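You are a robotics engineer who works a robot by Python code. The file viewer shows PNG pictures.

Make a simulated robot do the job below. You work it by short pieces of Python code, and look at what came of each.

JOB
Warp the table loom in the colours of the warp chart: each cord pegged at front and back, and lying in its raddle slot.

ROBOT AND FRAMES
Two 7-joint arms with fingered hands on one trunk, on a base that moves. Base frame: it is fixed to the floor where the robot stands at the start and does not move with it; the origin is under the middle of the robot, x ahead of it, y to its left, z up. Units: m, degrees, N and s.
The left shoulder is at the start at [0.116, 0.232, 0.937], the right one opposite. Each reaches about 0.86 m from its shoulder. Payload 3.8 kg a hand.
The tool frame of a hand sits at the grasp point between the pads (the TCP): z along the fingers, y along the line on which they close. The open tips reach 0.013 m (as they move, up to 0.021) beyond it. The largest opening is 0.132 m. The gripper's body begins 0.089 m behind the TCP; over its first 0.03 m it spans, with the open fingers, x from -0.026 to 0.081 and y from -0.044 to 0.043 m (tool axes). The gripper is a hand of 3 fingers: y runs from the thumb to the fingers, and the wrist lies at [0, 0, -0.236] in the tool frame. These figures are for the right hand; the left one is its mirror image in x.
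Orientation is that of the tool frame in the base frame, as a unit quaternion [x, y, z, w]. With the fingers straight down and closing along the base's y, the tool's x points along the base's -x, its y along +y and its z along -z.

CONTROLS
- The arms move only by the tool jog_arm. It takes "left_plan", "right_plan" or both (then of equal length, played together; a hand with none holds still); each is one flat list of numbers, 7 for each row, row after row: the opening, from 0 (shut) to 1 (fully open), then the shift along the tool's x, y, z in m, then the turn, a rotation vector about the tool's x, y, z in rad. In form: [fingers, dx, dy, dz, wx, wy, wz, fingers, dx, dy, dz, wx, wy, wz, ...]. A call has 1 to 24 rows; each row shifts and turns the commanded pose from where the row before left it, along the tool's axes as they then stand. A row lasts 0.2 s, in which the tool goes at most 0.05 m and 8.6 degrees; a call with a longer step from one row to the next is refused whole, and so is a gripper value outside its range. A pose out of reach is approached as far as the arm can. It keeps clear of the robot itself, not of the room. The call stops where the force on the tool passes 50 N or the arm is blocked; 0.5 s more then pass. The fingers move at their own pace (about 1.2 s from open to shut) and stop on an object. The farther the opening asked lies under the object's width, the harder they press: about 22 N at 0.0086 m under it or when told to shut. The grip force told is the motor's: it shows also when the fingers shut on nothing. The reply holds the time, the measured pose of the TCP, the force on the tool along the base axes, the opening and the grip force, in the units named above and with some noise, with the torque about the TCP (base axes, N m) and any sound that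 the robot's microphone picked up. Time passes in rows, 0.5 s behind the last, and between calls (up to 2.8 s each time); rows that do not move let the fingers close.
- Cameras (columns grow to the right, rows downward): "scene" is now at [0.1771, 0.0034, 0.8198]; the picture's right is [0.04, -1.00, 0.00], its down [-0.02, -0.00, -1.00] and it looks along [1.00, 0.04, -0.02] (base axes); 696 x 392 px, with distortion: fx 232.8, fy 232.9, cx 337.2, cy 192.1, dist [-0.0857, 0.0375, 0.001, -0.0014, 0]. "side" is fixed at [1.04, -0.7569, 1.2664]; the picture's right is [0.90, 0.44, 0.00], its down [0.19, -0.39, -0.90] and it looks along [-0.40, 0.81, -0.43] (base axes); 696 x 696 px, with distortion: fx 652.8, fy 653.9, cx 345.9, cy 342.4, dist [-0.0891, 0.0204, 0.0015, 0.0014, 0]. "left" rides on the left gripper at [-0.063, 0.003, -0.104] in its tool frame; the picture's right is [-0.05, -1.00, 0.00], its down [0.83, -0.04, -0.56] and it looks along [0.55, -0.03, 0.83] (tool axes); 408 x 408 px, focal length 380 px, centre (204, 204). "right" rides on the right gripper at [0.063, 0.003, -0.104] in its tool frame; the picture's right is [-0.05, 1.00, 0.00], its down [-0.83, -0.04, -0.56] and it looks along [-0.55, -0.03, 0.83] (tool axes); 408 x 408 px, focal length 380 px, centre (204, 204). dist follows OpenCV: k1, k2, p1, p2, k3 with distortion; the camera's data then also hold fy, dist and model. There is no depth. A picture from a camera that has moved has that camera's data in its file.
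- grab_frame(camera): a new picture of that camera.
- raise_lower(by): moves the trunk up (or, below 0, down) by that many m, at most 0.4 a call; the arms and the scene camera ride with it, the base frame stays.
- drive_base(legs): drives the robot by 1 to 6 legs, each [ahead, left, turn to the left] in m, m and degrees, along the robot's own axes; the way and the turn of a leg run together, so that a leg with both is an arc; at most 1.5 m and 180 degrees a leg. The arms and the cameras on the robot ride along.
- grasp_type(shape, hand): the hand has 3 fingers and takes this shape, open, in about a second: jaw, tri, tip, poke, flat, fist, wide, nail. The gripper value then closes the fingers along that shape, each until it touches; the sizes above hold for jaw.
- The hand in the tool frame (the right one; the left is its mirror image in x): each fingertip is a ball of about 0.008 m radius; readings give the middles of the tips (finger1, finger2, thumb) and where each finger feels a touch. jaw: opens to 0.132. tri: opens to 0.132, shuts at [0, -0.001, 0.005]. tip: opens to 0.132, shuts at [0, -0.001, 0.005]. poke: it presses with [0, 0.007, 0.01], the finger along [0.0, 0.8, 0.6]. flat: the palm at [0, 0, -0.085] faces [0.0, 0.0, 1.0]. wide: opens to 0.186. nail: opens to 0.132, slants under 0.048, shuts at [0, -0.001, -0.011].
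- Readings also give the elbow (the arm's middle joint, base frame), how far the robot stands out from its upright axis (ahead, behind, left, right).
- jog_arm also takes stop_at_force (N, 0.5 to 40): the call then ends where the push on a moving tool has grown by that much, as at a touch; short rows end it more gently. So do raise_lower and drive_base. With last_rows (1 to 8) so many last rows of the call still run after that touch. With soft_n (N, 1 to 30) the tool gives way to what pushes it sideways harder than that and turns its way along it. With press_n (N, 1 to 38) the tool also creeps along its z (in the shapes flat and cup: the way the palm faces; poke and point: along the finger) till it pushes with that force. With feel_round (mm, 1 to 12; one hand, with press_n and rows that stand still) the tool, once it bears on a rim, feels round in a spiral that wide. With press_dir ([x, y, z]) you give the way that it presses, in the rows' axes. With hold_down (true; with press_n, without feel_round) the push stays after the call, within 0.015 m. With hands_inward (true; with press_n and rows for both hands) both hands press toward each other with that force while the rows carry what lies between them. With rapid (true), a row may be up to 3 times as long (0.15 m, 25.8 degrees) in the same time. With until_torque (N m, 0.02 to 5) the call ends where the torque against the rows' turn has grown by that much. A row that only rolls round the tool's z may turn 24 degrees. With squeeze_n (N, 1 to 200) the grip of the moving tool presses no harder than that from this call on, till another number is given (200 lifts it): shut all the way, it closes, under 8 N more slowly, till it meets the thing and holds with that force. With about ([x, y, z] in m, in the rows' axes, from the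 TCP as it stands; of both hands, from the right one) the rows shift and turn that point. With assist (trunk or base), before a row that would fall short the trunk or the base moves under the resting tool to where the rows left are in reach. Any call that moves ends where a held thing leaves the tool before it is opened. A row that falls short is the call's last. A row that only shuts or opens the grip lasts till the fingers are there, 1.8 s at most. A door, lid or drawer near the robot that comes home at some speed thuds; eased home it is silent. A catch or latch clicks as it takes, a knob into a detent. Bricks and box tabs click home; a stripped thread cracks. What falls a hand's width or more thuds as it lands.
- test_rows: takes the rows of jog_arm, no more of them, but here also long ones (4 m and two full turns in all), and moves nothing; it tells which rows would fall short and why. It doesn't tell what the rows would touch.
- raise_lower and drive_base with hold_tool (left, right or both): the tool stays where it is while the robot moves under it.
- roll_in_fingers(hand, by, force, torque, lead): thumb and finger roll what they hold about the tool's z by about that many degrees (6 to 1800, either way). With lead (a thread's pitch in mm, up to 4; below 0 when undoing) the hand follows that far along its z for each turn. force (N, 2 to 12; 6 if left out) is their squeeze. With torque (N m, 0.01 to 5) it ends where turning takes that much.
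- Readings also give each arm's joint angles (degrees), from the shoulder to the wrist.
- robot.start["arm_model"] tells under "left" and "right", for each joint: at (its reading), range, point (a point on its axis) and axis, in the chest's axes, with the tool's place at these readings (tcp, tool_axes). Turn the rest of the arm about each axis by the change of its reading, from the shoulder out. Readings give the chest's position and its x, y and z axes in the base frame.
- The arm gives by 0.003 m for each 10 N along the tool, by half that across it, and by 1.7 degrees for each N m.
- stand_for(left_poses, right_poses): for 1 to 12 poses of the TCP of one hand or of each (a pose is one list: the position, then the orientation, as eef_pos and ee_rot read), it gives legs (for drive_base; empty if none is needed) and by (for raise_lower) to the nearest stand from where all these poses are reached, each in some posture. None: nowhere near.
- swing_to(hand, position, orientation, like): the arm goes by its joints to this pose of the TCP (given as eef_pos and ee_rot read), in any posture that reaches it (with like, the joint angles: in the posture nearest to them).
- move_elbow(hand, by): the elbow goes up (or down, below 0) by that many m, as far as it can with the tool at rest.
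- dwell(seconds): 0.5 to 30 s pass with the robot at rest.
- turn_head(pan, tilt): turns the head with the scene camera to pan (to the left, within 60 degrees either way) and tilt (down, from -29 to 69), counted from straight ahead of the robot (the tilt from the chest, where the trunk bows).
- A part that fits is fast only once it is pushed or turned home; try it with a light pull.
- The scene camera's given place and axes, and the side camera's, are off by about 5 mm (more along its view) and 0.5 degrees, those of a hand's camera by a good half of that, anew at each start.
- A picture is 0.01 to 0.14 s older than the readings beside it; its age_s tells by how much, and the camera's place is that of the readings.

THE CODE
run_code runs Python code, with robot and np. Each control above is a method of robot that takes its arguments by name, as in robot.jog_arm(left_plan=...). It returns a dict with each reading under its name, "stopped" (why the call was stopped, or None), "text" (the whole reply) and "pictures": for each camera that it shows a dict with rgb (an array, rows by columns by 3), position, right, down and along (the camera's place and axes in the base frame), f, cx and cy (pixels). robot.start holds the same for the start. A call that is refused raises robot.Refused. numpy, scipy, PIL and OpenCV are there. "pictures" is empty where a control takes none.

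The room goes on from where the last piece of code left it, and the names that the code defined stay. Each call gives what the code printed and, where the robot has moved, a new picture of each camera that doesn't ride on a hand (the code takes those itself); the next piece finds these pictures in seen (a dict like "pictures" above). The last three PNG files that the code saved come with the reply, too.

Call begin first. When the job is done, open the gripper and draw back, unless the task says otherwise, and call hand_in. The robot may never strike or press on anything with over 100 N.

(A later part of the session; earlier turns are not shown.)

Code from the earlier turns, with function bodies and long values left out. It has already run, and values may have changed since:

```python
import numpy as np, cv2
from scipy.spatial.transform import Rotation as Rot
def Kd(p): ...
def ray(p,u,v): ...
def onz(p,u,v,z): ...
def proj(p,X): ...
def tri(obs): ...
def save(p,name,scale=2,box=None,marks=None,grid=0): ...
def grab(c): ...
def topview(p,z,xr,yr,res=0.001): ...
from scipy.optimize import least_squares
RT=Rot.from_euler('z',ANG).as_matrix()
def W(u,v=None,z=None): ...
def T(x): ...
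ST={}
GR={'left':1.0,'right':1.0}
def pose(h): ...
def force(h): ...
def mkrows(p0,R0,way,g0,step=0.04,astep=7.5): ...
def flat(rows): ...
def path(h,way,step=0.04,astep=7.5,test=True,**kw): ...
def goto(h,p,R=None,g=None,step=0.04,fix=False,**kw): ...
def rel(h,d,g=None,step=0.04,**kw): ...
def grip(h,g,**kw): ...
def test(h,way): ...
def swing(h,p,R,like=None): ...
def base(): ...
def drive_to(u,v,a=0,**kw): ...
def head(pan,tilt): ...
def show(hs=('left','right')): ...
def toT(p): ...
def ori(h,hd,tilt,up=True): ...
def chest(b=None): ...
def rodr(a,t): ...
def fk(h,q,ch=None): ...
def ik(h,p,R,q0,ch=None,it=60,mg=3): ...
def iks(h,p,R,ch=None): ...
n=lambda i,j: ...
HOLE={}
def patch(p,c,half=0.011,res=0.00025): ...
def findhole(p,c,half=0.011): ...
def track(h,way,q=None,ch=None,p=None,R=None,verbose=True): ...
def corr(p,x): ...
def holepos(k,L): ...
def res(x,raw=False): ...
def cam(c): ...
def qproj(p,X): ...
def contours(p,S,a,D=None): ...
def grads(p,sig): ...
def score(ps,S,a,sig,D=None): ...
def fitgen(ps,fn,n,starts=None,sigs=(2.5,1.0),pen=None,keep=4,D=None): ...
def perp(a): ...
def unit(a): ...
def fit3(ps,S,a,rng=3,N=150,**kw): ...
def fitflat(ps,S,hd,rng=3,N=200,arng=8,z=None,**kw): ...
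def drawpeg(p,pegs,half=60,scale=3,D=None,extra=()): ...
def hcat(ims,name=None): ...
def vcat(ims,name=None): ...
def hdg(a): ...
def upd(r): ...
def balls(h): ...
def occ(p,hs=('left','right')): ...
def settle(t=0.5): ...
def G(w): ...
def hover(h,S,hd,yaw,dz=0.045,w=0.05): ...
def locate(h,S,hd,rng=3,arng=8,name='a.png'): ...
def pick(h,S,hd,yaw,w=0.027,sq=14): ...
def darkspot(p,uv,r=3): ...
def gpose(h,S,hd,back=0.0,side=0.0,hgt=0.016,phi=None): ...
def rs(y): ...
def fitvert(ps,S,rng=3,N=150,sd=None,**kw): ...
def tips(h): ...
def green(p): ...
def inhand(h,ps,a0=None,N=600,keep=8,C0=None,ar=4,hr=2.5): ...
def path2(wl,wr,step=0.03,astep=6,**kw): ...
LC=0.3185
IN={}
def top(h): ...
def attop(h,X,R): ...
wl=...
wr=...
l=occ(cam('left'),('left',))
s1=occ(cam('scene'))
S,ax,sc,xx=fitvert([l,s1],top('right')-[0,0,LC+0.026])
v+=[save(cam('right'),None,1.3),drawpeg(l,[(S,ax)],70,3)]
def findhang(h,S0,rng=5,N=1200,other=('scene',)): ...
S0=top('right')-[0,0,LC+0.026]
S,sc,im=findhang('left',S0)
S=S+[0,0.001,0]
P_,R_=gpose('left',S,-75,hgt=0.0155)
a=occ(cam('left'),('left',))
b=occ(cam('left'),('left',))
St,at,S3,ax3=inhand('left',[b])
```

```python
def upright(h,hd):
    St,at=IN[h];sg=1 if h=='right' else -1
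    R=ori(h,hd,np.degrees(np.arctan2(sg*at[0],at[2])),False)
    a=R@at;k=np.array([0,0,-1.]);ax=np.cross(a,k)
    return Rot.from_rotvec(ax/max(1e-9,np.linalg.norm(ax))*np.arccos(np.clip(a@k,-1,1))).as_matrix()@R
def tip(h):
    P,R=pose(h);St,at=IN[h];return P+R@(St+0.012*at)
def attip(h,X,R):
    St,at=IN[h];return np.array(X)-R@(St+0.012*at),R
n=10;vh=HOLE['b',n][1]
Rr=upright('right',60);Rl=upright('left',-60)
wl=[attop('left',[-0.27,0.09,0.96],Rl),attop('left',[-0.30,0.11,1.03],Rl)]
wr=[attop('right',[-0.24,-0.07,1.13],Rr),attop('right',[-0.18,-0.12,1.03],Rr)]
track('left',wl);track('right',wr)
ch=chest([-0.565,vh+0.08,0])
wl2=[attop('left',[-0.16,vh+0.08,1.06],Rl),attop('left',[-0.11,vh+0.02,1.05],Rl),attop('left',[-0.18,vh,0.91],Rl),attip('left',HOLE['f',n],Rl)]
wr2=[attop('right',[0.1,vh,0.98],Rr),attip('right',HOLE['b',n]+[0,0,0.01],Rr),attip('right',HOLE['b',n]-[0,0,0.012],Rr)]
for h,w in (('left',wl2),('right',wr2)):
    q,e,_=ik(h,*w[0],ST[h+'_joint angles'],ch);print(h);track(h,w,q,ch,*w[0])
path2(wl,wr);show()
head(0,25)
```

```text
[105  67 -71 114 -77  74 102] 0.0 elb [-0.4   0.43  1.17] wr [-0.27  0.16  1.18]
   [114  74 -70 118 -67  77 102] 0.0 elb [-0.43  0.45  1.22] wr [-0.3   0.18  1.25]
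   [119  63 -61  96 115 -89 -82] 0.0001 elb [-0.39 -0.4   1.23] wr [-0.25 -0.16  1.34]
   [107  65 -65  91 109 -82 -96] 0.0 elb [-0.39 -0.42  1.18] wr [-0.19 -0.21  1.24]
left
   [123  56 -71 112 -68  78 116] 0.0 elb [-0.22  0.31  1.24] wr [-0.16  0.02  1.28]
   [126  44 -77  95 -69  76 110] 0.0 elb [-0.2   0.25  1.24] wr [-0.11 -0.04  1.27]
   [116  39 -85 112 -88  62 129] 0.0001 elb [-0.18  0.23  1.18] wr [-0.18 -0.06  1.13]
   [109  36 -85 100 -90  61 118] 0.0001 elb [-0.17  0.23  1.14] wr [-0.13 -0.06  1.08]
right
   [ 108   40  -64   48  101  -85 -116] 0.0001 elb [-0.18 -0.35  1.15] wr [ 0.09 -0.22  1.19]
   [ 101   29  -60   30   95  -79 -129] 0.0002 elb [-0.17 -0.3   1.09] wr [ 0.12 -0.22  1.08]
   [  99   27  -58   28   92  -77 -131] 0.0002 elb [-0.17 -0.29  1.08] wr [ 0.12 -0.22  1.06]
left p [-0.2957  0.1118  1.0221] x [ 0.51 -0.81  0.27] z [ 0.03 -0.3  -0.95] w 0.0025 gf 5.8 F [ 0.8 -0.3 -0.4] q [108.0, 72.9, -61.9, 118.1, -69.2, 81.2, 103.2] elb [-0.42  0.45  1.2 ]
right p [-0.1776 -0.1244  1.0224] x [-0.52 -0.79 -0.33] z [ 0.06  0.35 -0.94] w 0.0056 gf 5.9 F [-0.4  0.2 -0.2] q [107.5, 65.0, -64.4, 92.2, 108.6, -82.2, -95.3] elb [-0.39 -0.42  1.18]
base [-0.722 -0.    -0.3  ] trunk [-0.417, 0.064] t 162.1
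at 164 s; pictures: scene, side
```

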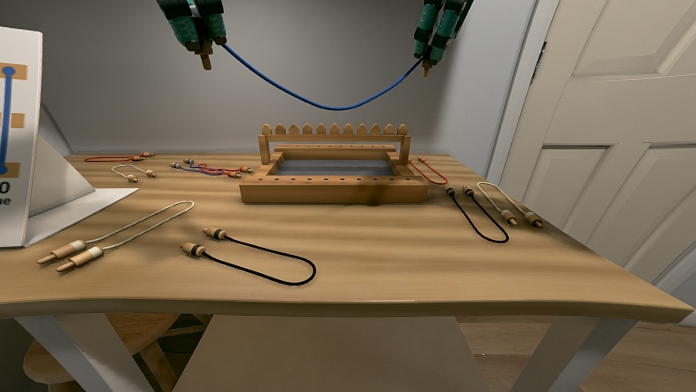

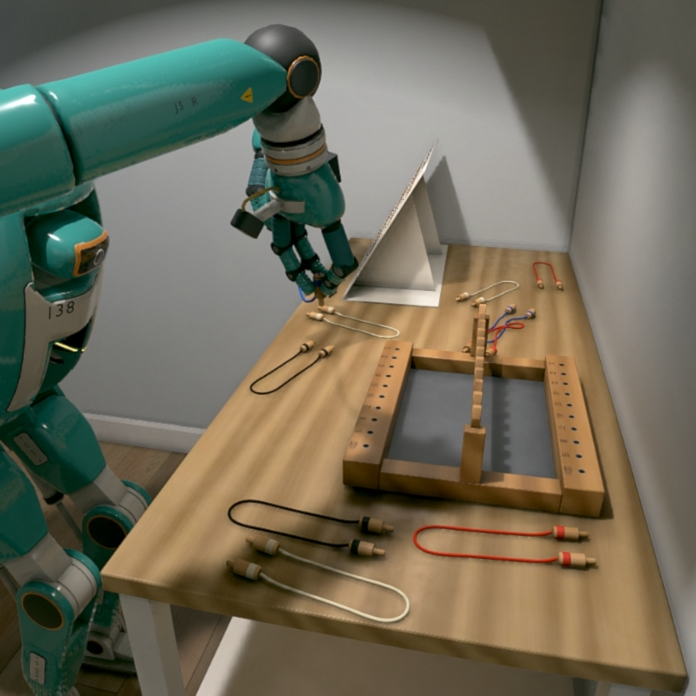

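```python
drive_to(-0.56,vh+0.08,0);show();tips('left');tips('right')
def remeasure(h,N=150):
    b=occ(cam(h),(h,));St,at=IN[h]
    St,at,S3,ax3=inhand(h,[b],a0=at,N=N,keep=5,ar=2,hr=1.5);IN[h]=(St,at)
    return drawpeg(b,[(S3,ax3)],55,4),b
hcat([remeasure(h)[0] for h in ('left','right')],'a.png')
```

```text
left p [-0.1355  0.0619  1.0219] x [ 0.51 -0.81  0.27] z [ 0.03 -0.3  -0.95] w 0.0025 gf 6.0 F [-0.4  0.2  0. ] q [108.0, 72.9, -61.9, 118.0, -69.2, 81.2, 103.1] elb [-0.26  0.4   1.2 ]
right p [-0.0162 -0.174   1.0222] x [-0.52 -0.79 -0.33] z [ 0.06  0.35 -0.94] w 0.0055 gf 6.4 F [ 0.6 -0.6  0.8] q [107.5, 65.0, -64.4, 92.2, 108.5, -82.2, -95.2] elb [-0.23 -0.47  1.18]
base [-0.565 -0.049  0.   ] trunk [-0.417, 0.065] t 166.5
   tips [[-0.0115, 0.0124, 0.0067], [0.0116, 0.0048, 0.0048], [0.0008, -0.0093, 0.0047]] w 0.0025 gf 6.0 ['left_touch: [[-0.007, 0.0078, 0.0056], [0.005, 0.0046, 0.0024], [-0.0006, -0.0041, 0.0042]]']
   tips [[0.012, 0.0116, 0.0049], [-0.0116, 0.011, 0.0039], [-0.0007, -0.0103, 0.0041]] w 0.0055 gf 6.4 ['right_touch: [[0.0067, 0.0077, 0.006], [-0.006, 0.0077, 0.0032], [0.0007, -0.0025, 0.0042]]']
inhand S [-0.0033  0.0007  0.019 ] a [-0.2299 -0.1411  0.9629] phi 13.4 roll -8.1 score 0.45 [-0.3 -0.  -0.9 -0.2 -0.7]
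inhand S [0.0034 0.001  0.0182] a [ 0.2317 -0.0854  0.969 ] phi 13.4 roll -4.9 score 0.42 [-0.9 -0.3 -1.7  1.   2.2]
at 167 s; pictures: scene, side, a.png
```

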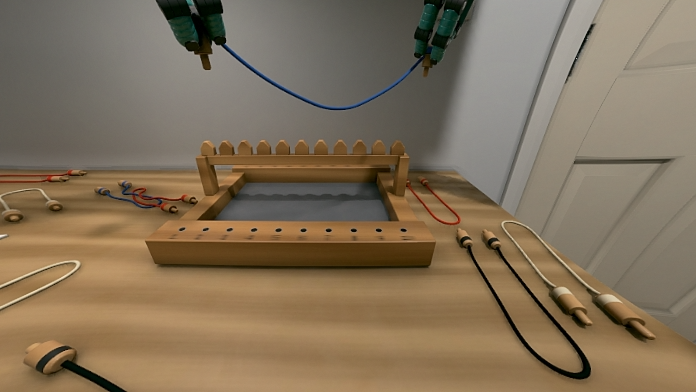

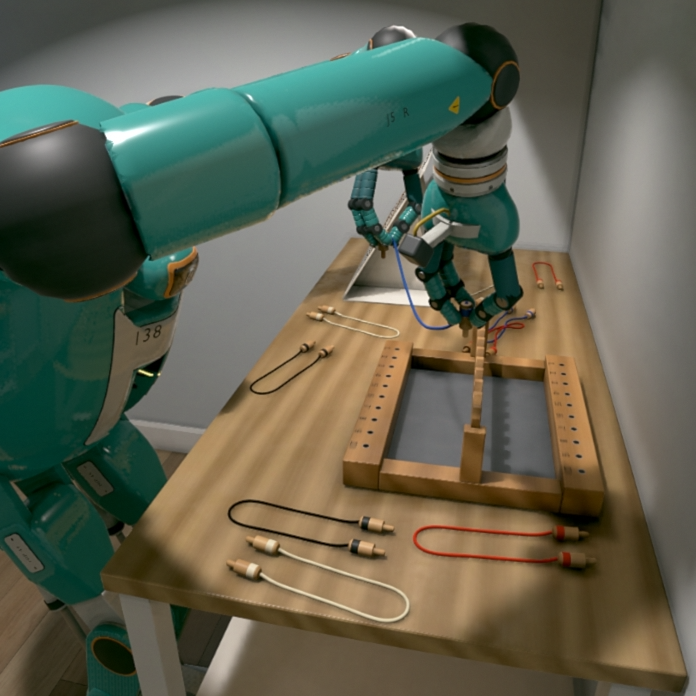

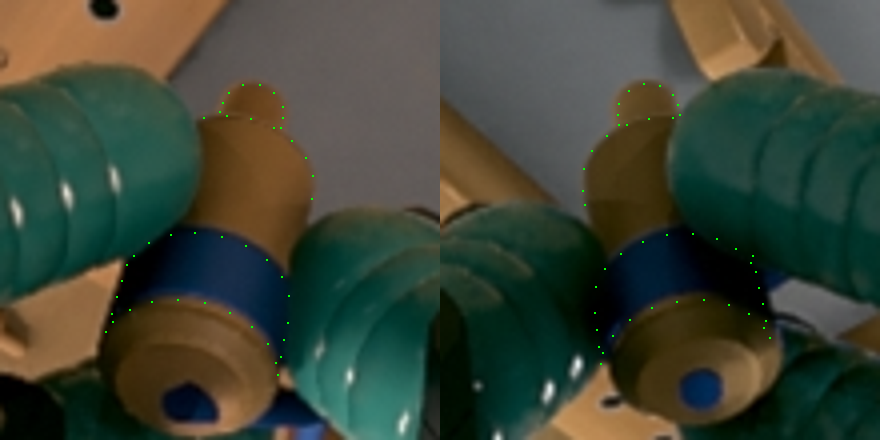

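```python
src=open('lib4.py').read()
src=src.replace("    # rounded tip","    if wa<-0.03: ring(-D['top'],D['rt'],np.linspace(-2.6,2.6,12),'top');ring(-D['b1']+0.0002,r,np.array([-2.6,-2.3,-2.0,-1.7,1.7,2.0,2.3,2.6]),'rim')\n    # rounded tip")
src=src.replace("DIM=dict(r=0.007,b0=0.015,b1=0.023,top=0.026,rs=0.003,ls=0.012)","DIM=dict(r=0.0069,b0=0.0152,b1=0.0228,top=0.026,rs=0.0029,ls=0.012,rt=0.0042)")
open('lib4.py','w').write(src);exec(src)
def inhand(h,ps,a0=None,N=600,keep=8,C0=None,ar=4,hr=2.5,fprior=True):
    P,R=ps[0]['pose'];sg=1 if h=='right' else -1
    ft=np.array(ST[h+'_fingertips'])
    a0=unit([sg*0.3,-0.1,0.95]) if a0 is None else a0
    def dist(C,aa): v=ft-C;return np.linalg.norm(v-np.outer(v@aa,aa),axis=1)*1e3
    def fp(C,aa): d=dist(C,aa);return np.array([(d[0]-d[1])/1.2,(d[2]-12.5)/0.8,(d[0]+d[1]-28.2)/2.5])
    if C0 is None: C0=np.r_[least_squares(lambda c:fp(np.r_[c*1e-3,0.005],a0),[0,2.]).x*1e-3,0.005]
    b=np.array([0,1.,0]);b=unit(b-(b@a0)*a0);c=np.cross(a0,b)
    def loc(x): return C0+(x[0]*b+x[1]*c)*1e-3,unit(a0+0.05*(x[3]*b+x[4]*c))
    def fn(x):
        C,aa=loc(x);return P+R@(C+aa*(0.0145+x[2]*1e-3)),R@aa
    g=np.random.default_rng(0)
    pen=(lambda x:0.008*np.sum(fp(*loc(x))**2)) if fprior else (lambda x:0.004*((x[0]/2)**2+(x[1]/1.5)**2))
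    S,a,sc,x=fitgen(ps,fn,5,[np.zeros(5)]+list(g.normal(size=(N,5))*[0.8,0.7,hr,ar*0.7,ar]),pen=pen,keep=keep,sigs=(2.0,1.0))
    St,at=R.T@(S-P),R.T@a
    print('inhand',h,'S',St,'phi',round(np.degrees(np.arctan2(sg*at[0],at[2])),1),'roll',round(np.degrees(np.arcsin(at[1])),1),'score',round(sc,2),'grip at',round(14.5+x[2],1),'d',dist(*loc(x)).round(1))
    return St,at,S,a
v=[remeasure(h)[0] for h in ('left','right')]
Rr=upright('right',60);Rl=upright('left',-60)
Hb=HOLE['b',n]
wl2=[attop('left',[-0.14,vh+0.10,1.06],Rl),attop('left',[-0.10,vh+0.02,1.045],Rl)]
wr2=[attop('right',[0.1,vh,0.99],Rr),attip('right',Hb+[0,0,0.02],Rr)]
path2(wl2,wr2,step=0.025)
goto('right',*attip('right',Hb+[0,0,0.006],Rr),step=0.005);goto('right',*attip('right',Hb+[0,0,0.006],Rr));settle();show()
im,b=remeasure('right');print('tip-hole',tip('right')-Hb)
print([(k,((findhole(b,c,0.009)-c)*1000).round(1)[:2].tolist()) for k,c in HOLE.items() if k[0]=='b' and findhole(b,c,0.009) is not None])
sd=cam('side');u,w=proj(sd,Hb)
vcat([hcat(v+[im]),hcat([save(b,None,1.1,marks=[proj(b,Hb)]),save(sd,None,7,(u-32,w-44,u+32,w+20),marks=[proj(sd,tip('right'))])])],'a.png')
```

```text
inhand left S [-0.0049  0.001   0.016 ] phi 13.6 roll -7.6 score 0.45 grip at 11.5 d [13.4 13.6 12.2]
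inhand right S [0.0038 0.001  0.0177] phi 13.8 roll -6.0 score 0.43 grip at 13.1 d [14.5 14.2 12.8]
left p [-0.0956 -0.1108  1.0349] x [ 0.51 -0.83  0.23] z [ 0.   -0.27 -0.96] w 0.0025 gf 6.5 F [ 0.3 -0.2  0.5] q [118.9, 40.7, -67.5, 92.4, -74.6, 84.1, 110.5] elb [-0.18  0.24  1.21]
right p [ 0.1274 -0.1347  0.8557] x [-0.5  -0.83 -0.24] z [ 0.02  0.26 -0.96] w 0.0055 gf 5.7 F [-0.5  0.6  0. ] q [105.0, 24.1, -69.8, 22.3, 98.9, -80.4, -131.1] elb [-0.17 -0.27  1.1 ]
base [-0.565 -0.049  0.   ] trunk [-0.417, 0.065] t 172.1
inhand right S [0.0067 0.0004 0.0179] phi 22.6 roll -9.9 score 0.37 grip at 14.3 d [13.6 13.4 12.2]
tip-hole [-0.0022 -0.0063  0.0049]
[(('b', 10), [0.1, -1.2])]
at 172 s; pictures: scene, side, a.png
```

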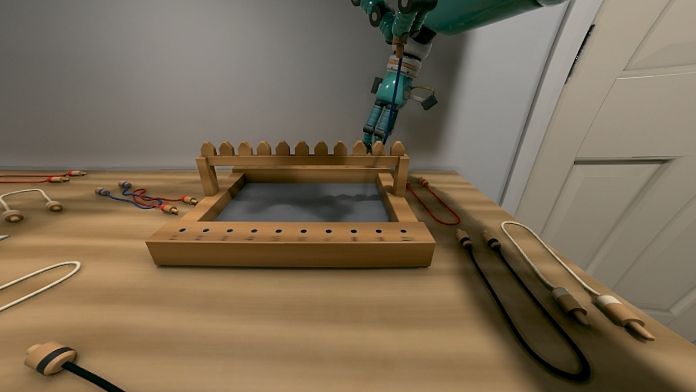

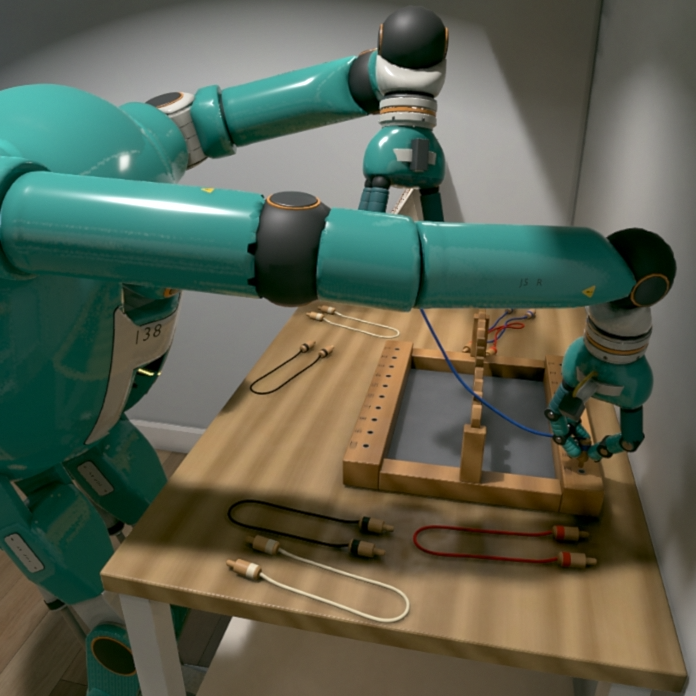

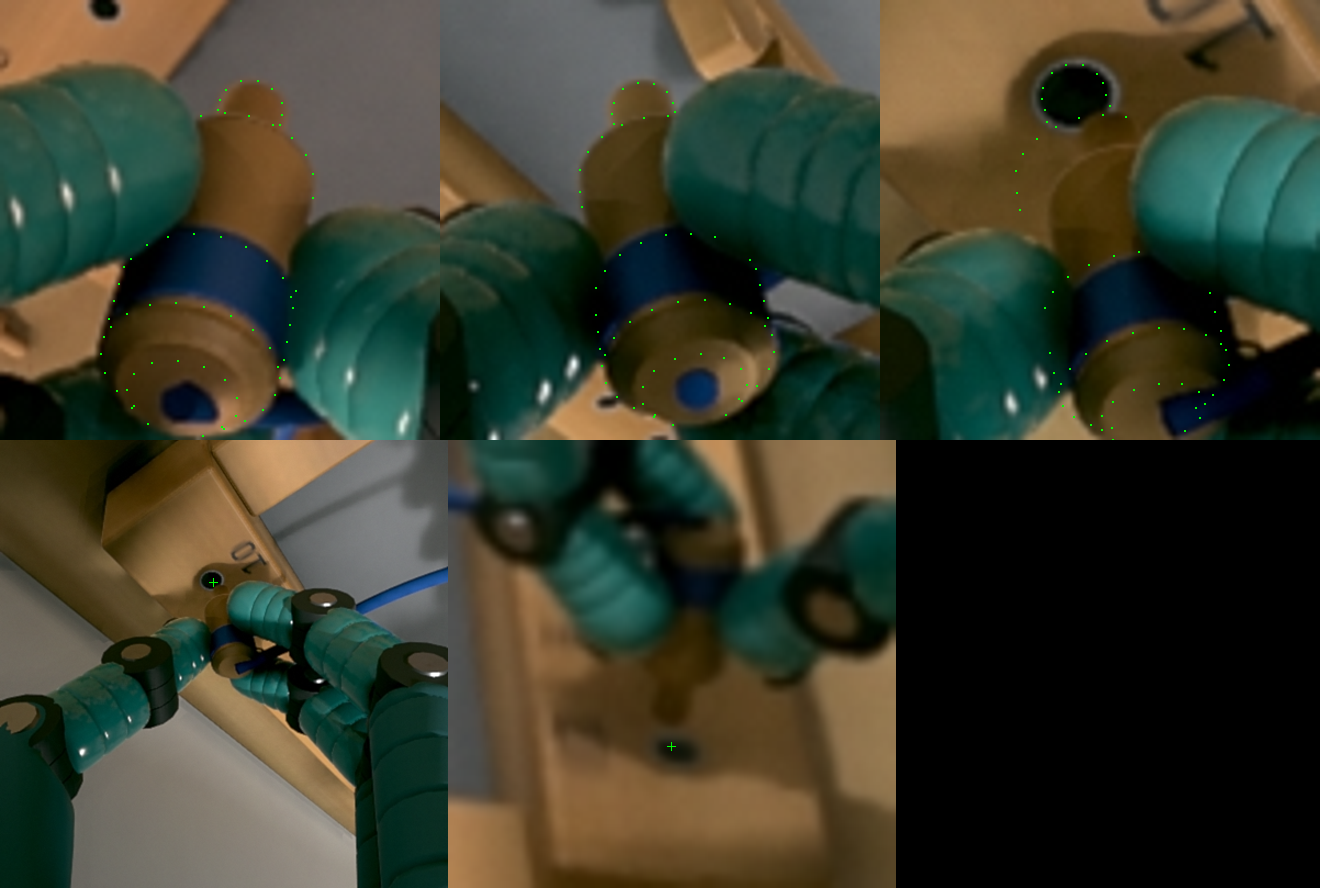

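```python
IN['right']=(np.array([0.0038,0.001,0.0177]),unit([np.sin(np.radians(13.8)),-np.sin(np.radians(6.0)),np.cos(np.radians(13.8))]))
print('tip-hole',tip('right')-Hb)
def meanF(h):
    settle();return (np.array(ST[h+'_mean force'])@RT).round(2)
print(meanF('right'))
Ht=Hb+[0.0003,-0.0005,0]
for dz in (0.002,-0.001,-0.004,-0.007,-0.010,-0.013):
    r=goto('right',*attip('right',Ht+[0,0,dz],Rr),step=0.002,stop_at_force=4)
    F=meanF('right');print(dz,'tip-hole',tip('right')-Hb,F,r['stopped'] is not None)
    if r['stopped'] or F[2]>2.5: break
tips('right')
b=cam('right');sd=cam('side');u,w=proj(sd,Hb)
hcat([save(b,None,4,(140,100,260,230),marks=[proj(b,Hb)]),save(sd,None,7,(u-32,w-44,u+32,w+20),marks=[proj(sd,tip('right'))])],'a.png')
```

```text
tip-hole [-0.0011 -0.0017  0.0056]
[ 0.09 -0.19  0.05]
0.002 tip-hole [0.0025 0.0001 0.0004] [ 0.02 -0.11 -0.05] False
-0.001 tip-hole [-0.001  -0.0002  0.0007] [ 0.15 -0.29  1.98] False
-0.004 tip-hole [-0.0008 -0.0002 -0.0043] [-0.67 -0.51  1.27] False
-0.007 tip-hole [ 0.0003 -0.0009 -0.005 ] [-0.86 -1.33  4.8 ] False
   tips [[0.0126, 0.009, 0.0039], [-0.0116, 0.011, 0.0039], [-0.0002, -0.0081, 0.0028]] w 0.0053 gf 5.7 ['right_touch: [[0.0073, 0.0069, 0.008], [-0.0064, 0.0083, 0.0042], [-0.0005, -0.0022, 0.0042]]']
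at 180 s; pictures: scene, side, a.png
```

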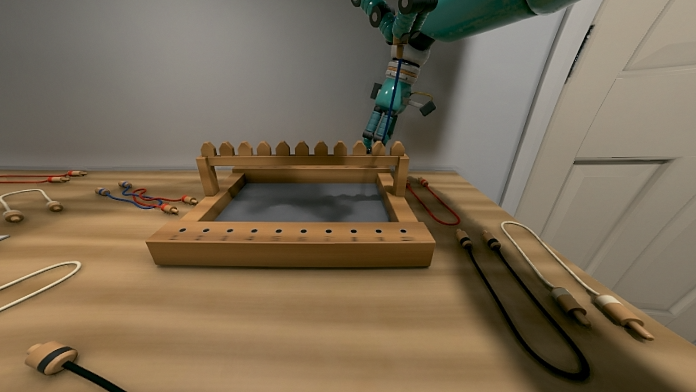

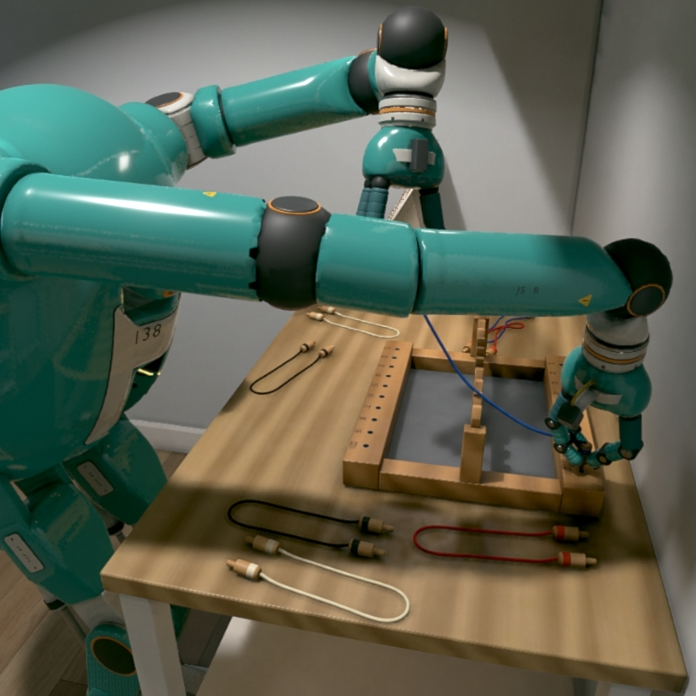

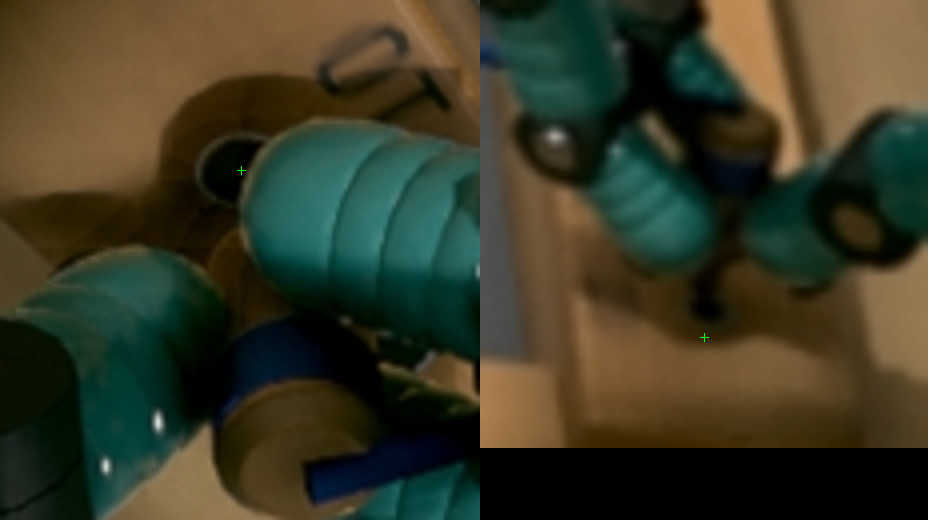

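```python
rel('right',[0,0,0.02],step=0.005)
ps=[]
for i in range(8):
    settle();ps.append(pose('right')[0])
print(np.std(ps,axis=0)*1000, (np.array(ps)-np.mean(ps,0))*1000)
rel('right',[-0.04,0,0.07],step=0.02);settle()
tips('right')
b=occ(cam('right'),('right',));s=occ(cam('scene'));sd=occ(cam('side'))
St,at,S3,ax3=inhand('right',[b],a0=unit([0,0,1]),N=800)
hcat([drawpeg(b,[(S3,ax3)],55,4),drawpeg(s,[(S3,ax3)],18,12),drawpeg(sd,[(S3,ax3)],27,8)],'a.png')
```

```text
[0.0081 0.0321 0.0661] [[-0.0031 -0.0121  0.175 ]
 [ 0.0215  0.0848 -0.025 ]
 [-0.0031 -0.0121 -0.025 ]
 [-0.0031 -0.0121 -0.025 ]
 [-0.0031 -0.0121 -0.025 ]
 [-0.0031 -0.0121 -0.025 ]
 [-0.0031 -0.0121 -0.025 ]
 [-0.0031 -0.0121 -0.025 ]]
   tips [[0.0126, 0.009, 0.0039], [-0.0121, 0.0105, 0.0052], [-0.0002, -0.0081, 0.0028]] w 0.0052 gf 6.1 ['right_touch: [[0.0062, 0.0069, 0.0043], [-0.0072, 0.0081, 0.004], [-0.0009, -0.0023, 0.004]]']
inhand right S [0.0009 0.0042 0.0002] phi -17.9 roll -1.7 score 0.36 grip at -5.0 d [13.2 12.7 12.2]
at 192 s; pictures: scene, side, a.png
```

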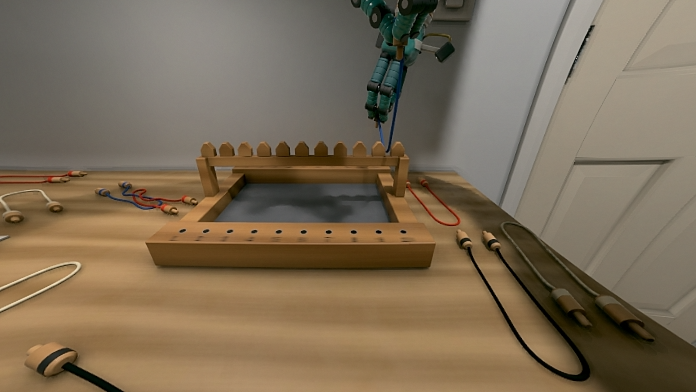

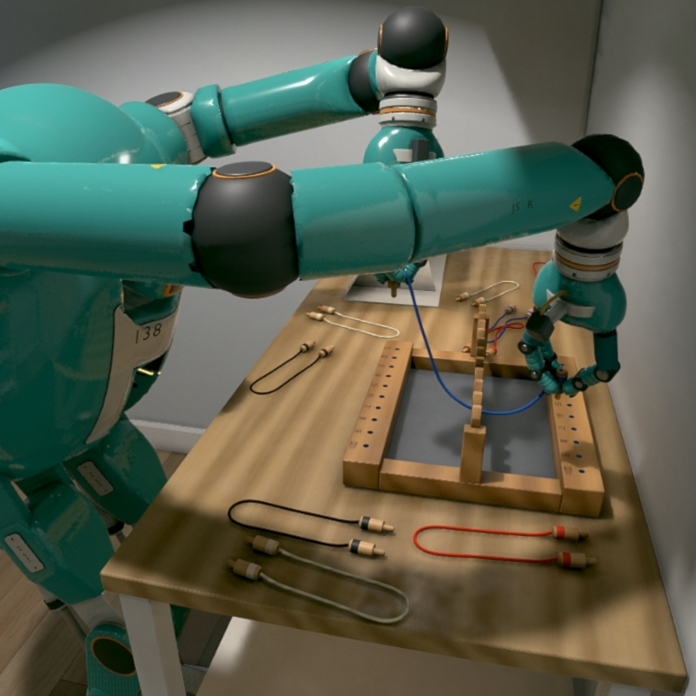

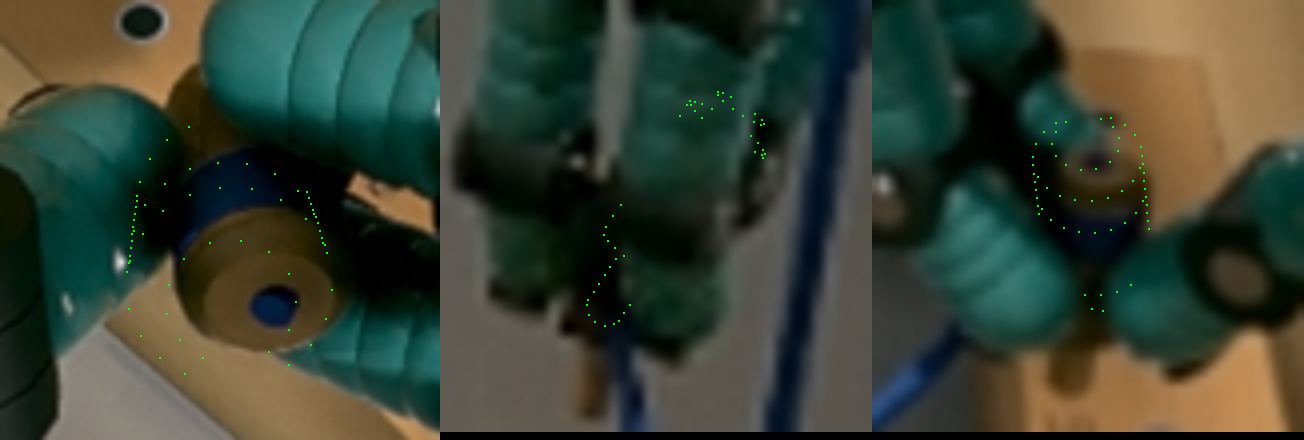

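```python
def uncrop(p,peg,half,scale,X,Y):
    S,a=peg;c=qproj(p,(S-0.006*a)[None])[0];x0,y0=int(c[0]-half),int(c[1]-half)
    return (p,x0+X/scale-.5,y0+Y/scale-.5)
pk=(S3,ax3)
tp,e1=tri([uncrop(s,pk,18,12,590-440,418),uncrop(sd,pk,27,8,1068-872,392)])
to,e2=tri([uncrop(b,pk,55,4,268,298),uncrop(sd,pk,27,8,1096-872,163)])
print(tp,e1,to,e2,np.linalg.norm(tp-to))
a=unit(tp-to);P,R=pose('right');print(R.T@a,R.T@(tp-P),R.T@(to-P))
S4,a4,sc,xx=fit3([b,sd],to+0.026*a,a,rng=1);print(R.T@(S4-P),R.T@a4,sc)
hcat([drawpeg(b,[(S4,a4)],55,4),drawpeg(s,[(S4,a4)],18,12),drawpeg(sd,[(S4,a4)],27,8)],'a.png')
```

```text
[ 0.0871 -0.1256  0.9075] [0.0002, 0.0002] [ 0.0841 -0.1337  0.9462] [0.0007, 0.0007] 0.03956107057398255
[ 0.02   -0.0626  0.9978] [0.0015 0.0046 0.0258] [ 0.0007  0.007  -0.0137]
[0.0022 0.005  0.0111] [ 0.0533 -0.0297  0.9981] 0.3358186839975897
at 192 s; pictures: a.png
```

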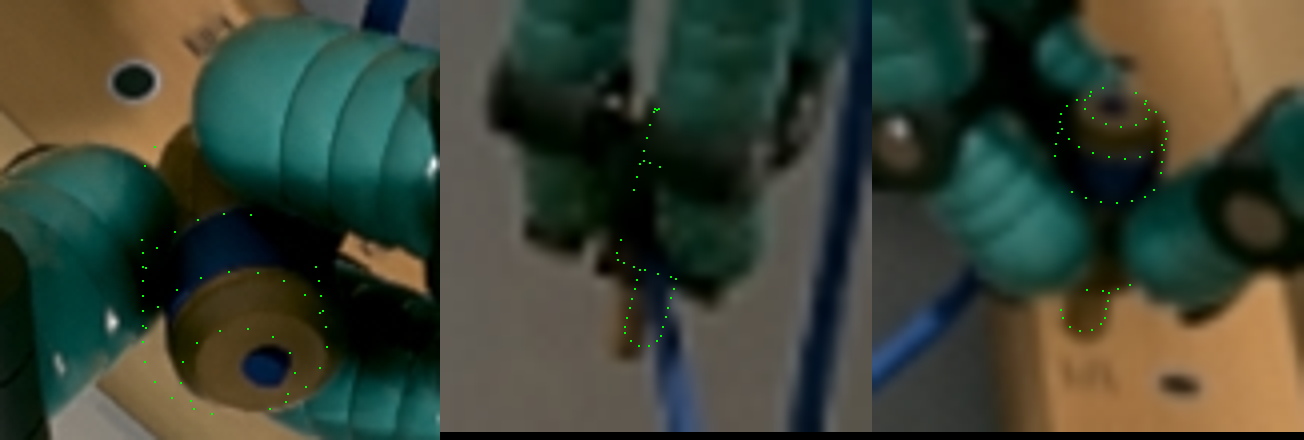

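```python
IN['right']=(np.array([0.0013,0.0045,0.0138]),unit([0.02,-0.06,1]))
Hf=HOLE['f',n]
im0,_=remeasure('left')
Rl=upright('left',-70)
path2([attop('left',[-0.125,vh+0.02,0.99],Rl),attip('left',Hf+[0,0,0.02],Rl)],[attop('right',[0.08,vh-0.02,1.0],Rr),attop('right',[0.07,vh-0.02,1.02],Rr)],step=0.02)
goto('left',*attip('left',Hf+[0,0,0.006],Rl),step=0.005);settle();show();print('tip-hole',tip('left')-Hf)
head(-15,35)
def views(h,H,name='a.png',extra=[]):
    b=cam(h);s=cam('scene');sd=cam('side');t=tip(h);o=[]
    for p,half,scl in ((b,50,4),(s,20,10),(sd,20,10)):
        u,w=proj(p,H+[0,0,0.005]);o.append(save(p,None,scl,(int(u)-half,int(w)-half,int(u)+half,int(w)+half),marks=[proj(p,H),proj(p,t)]))
    hcat(o+extra,name);return b,s,sd
b,s,sd=views('left',Hf)
```

```text
inhand left S [-0.0051  0.0013  0.0154] phi 12.1 roll -9.1 score 0.43 grip at 10.9 d [12.7 14.1 12.8]
left p [-0.1182 -0.1312  0.8546] x [ 0.36 -0.91  0.21] z [-0.07 -0.25 -0.97] w 0.0024 gf 6.5 F [ 0.1 -1.2  0.5] q [103.8, 33.2, -76.7, 94.0, -87.7, 72.2, 102.7] elb [-0.17  0.22  1.11]
right p [ 0.0756 -0.1506  1.0075] x [-0.51 -0.83 -0.24] z [ 0.03  0.26 -0.97] w 0.0052 gf 6.4 F [ 1.2  0.3 -0.3] q [112.7, 45.1, -68.4, 58.0, 103.5, -89.8, -110.2] elb [-0.18 -0.37  1.18]
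base [-0.565 -0.049  0.   ] trunk [-0.417, 0.065] t 195.9
tip-hole [0.0017 0.0006 0.0067]
at 198 s; pictures: scene, side, a.png
```

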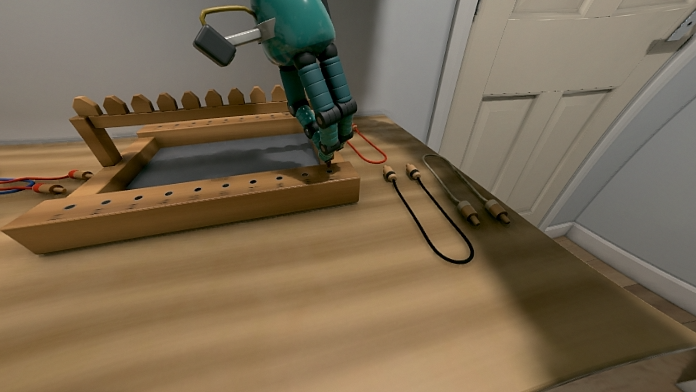

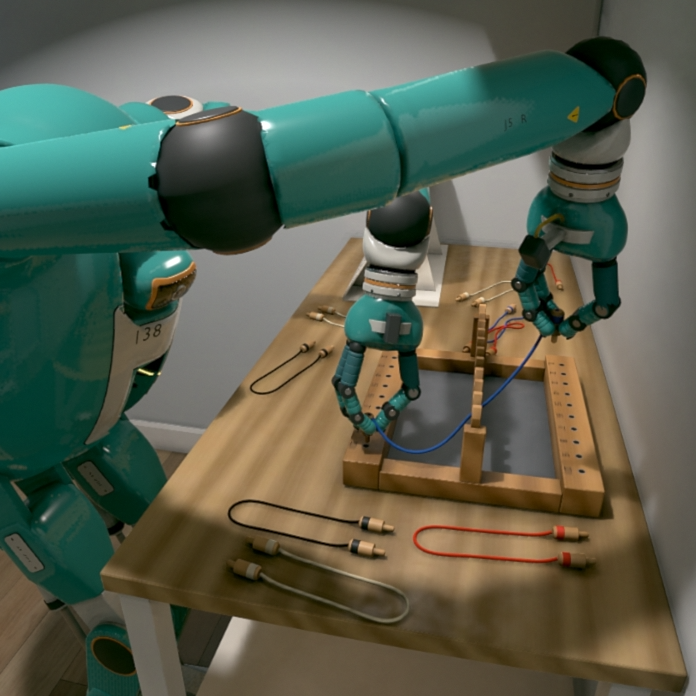

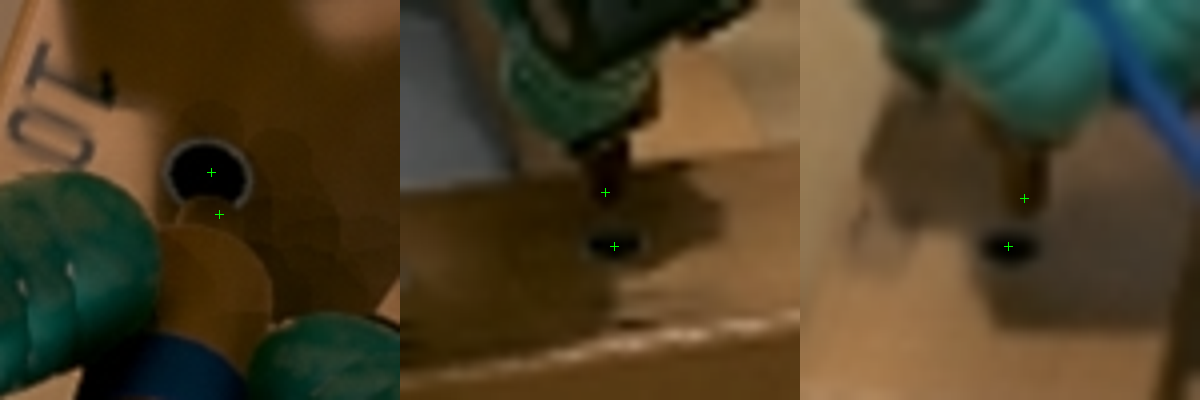

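```python
def jog(h,d,still=2,**kw):
    P,R=pose(h);d=np.array(d,float);k=max(1,int(np.ceil(np.linalg.norm(d)/0.004)))
    rows=[[GR[h],*(R.T@d/k),0,0,0]]*k+[[GR[h],0,0,0,0,0,0]]*still
    return upd(robot.jog_arm(**{h+'_plan':flat(rows)},**kw))
def mF(h): return (np.array(ST[h+'_mean force'])@RT).round(2)
jog('left',[-0.0017,-0.0008,-0.002],4);print(tip('left')-Hf,mF('left'))
b,s,sd=views('left',Hf,'a.png')
for i in range(16):
    jog('left',[0,0,-0.001],4);F=mF('left');print(i,tip('left')-Hf,F)
    if F[2]>1.2: break
b,s,sd=views('left',Hf,'b.png');tips('left')
```

```text
[-0.0003  0.0008  0.0053] [ 0.06 -0.36  0.03]
0 [-0.0002  0.0008  0.0054] [ 0.09 -0.   -0.06]
1 [0.0002 0.0001 0.0037] [0.1  0.07 0.07]
2 [-0.0007  0.0006  0.0021] [ 0.31 -0.05 -0.04]
3 [0.0005 0.     0.0005] [-0.08 -0.01  0.03]
4 [ 0.0007  0.0004 -0.    ] [-0.06  0.32 -0.33]
5 [ 0.0011 -0.0002 -0.0015] [-0.17  0.77  0.69]
6 [-0.0007  0.0006 -0.0018] [0.22 0.41 1.1 ]
7 [-0.0007  0.0008 -0.0023] [0.15 0.71 1.83]
   tips [[-0.0115, 0.0124, 0.0067], [0.0126, 0.0037, 0.0049], [0.0008, -0.0093, 0.0047]] w 0.002 gf 6.6 ['left_touch: [[-0.0064, 0.0082, 0.0059], [0.005, 0.0052, 0.0009], [-0.0007, -0.0024, 0.0039]]']
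at 208 s; pictures: scene, side, a.png, b.png
```

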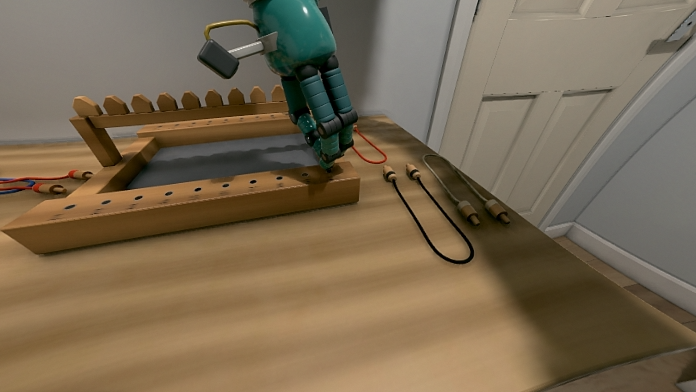

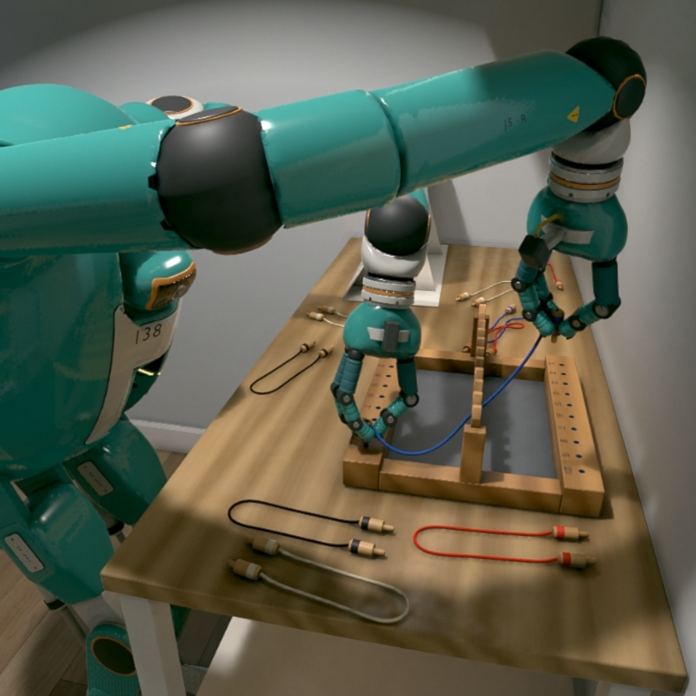

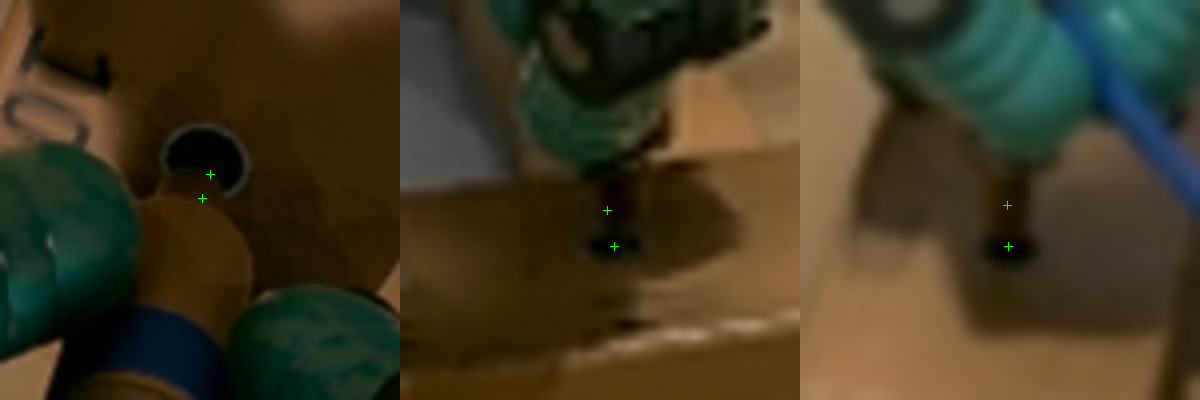

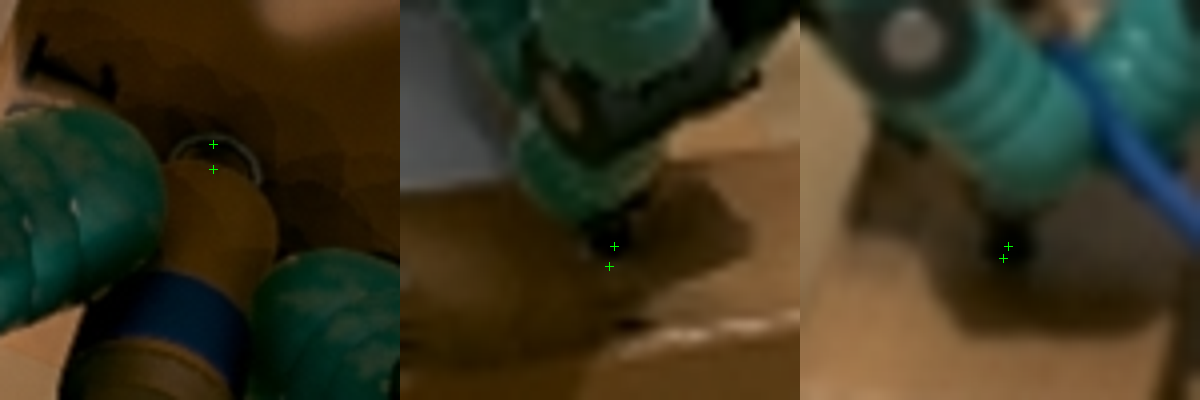

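```python
jog('left',[0,0.001,0],4);print(tip('left')-Hf,mF('left'))
for i in range(9):
    F=mF('left');jog('left',[np.clip(F[0]*0.0006,-.0006,.0006),np.clip(F[1]*0.0006,-.0006,.0006),-0.001],4);F=mF('left');print(i,tip('left')-Hf,F)
    if F[2]>5: break
b,s,sd=views('left',Hf,'b.png');tips('left')
```

```text
[ 0.0002  0.0021 -0.0029] [0.15 0.13 2.05]
0 [ 0.0002  0.0022 -0.0032] [0.27 0.23 2.24]
1 [ 0.0007  0.0009 -0.0038] [-0.5   0.42  1.63]
2 [ 0.0007  0.0011 -0.004 ] [-0.21  0.15  2.42]
3 [ 0.001   0.0021 -0.0051] [0.03 0.39 3.41]
4 [ 0.0008  0.0022 -0.0056] [ 0.3  -0.03  4.14]
5 [ 0.0016  0.0021 -0.0056] [-0.06  0.6   4.91]
6 [ 0.0017  0.0022 -0.006 ] [-0.03  0.45  5.7 ]
   tips [[-0.0115, 0.0124, 0.0067], [0.0119, 0.004, 0.0044], [0.0001, -0.0108, 0.0032]] w 0.0024 gf 5.7 ['left_touch: [[-0.0067, 0.0074, 0.0061], [0.0046, 0.0068, 0.0018], [-0.0013, -0.0032, 0.0042]]']
at 217 s; pictures: scene, side, b.png
```

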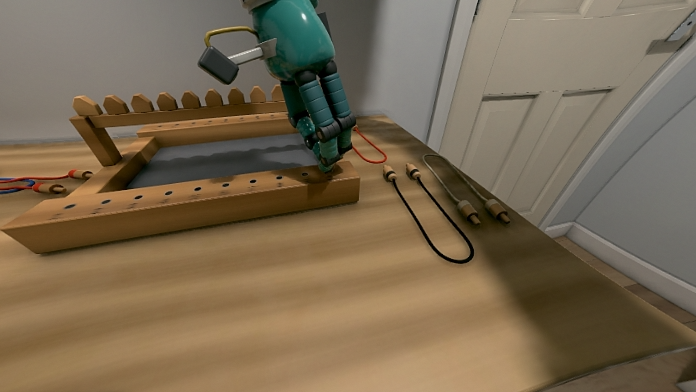

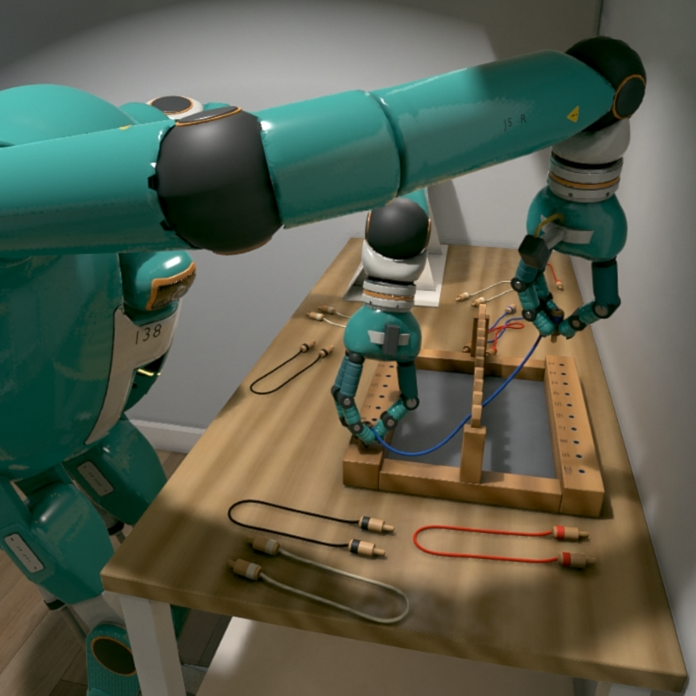

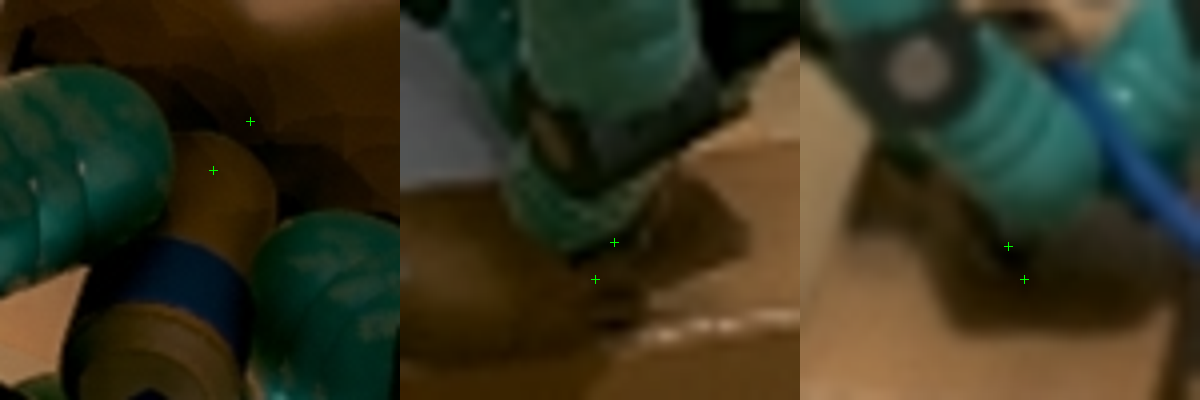

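```python
grip('left',0.0,squeeze_n=12);settle();tips('left');print(mF('left'))
for i in range(14):
    F=mF('left');jog('left',[np.clip(F[0]*0.0004,-.0005,.0005),np.clip(F[1]*0.0004,-.0005,.0005),-0.001],3);F=mF('left');print(i,tip('left')-Hf,F)
    if F[2]>14: break
b,s,sd=views('left',Hf,'b.png');tips('left');print(balls('left')-Hf)
```

```text
tips [[-0.0115, 0.0124, 0.0067], [0.0117, 0.002, 0.0027], [0.0, -0.0088, 0.0035]] w 0.0025 gf 12.2 ['left_touch: [[-0.0075, 0.0093, 0.0061], [0.0062, 0.0067, -0.0007], [-0.0012, -0.0027, 0.0037]]']
[0.55 0.8  4.44]
0 [ 0.0014  0.0019 -0.0063] [-0.07  0.87  6.18]
1 [ 0.0017  0.0025 -0.009 ] [0.33 0.75 7.99]
2 [ 0.0022  0.0028 -0.0094] [0.41 0.19 9.03]
3 [ 0.002   0.0028 -0.0095] [ 0.85  0.06 10.05]
4 [ 0.0014  0.0018 -0.0082] [-0.16  0.63 10.69]
5 [ 0.0014  0.0026 -0.0094] [ 0.81 -0.37 11.98]
6 [ 0.0014  0.0026 -0.0094] [ 0.8  -0.08 12.35]
7 [ 0.0018  0.0033 -0.0105] [ 0.21  0.31 13.03]
8 [ 0.0016  0.0032 -0.0108] [ 0.86  0.63 13.29]
9 [ 0.0021  0.003  -0.0118] [-0.63  0.16 13.99]
10 [ 0.002   0.0031 -0.012 ] [ 1.2  -0.39 15.11]
   tips [[-0.0115, 0.0128, 0.0057], [0.0117, 0.002, 0.0027], [-0.0005, -0.0072, 0.0027]] w 0.0032 gf 12.2 ['left_touch: [[-0.0086, 0.0096, 0.0064], [0.0056, 0.0065, -0.0019], [-0.0007, -0.0012, 0.0037]]']
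[[-0.0104  0.0076  0.0098]
 [ 0.0082 -0.009   0.016 ]
 [ 0.0124  0.0051  0.012 ]]
at 228 s; pictures: scene, side, b.png
```

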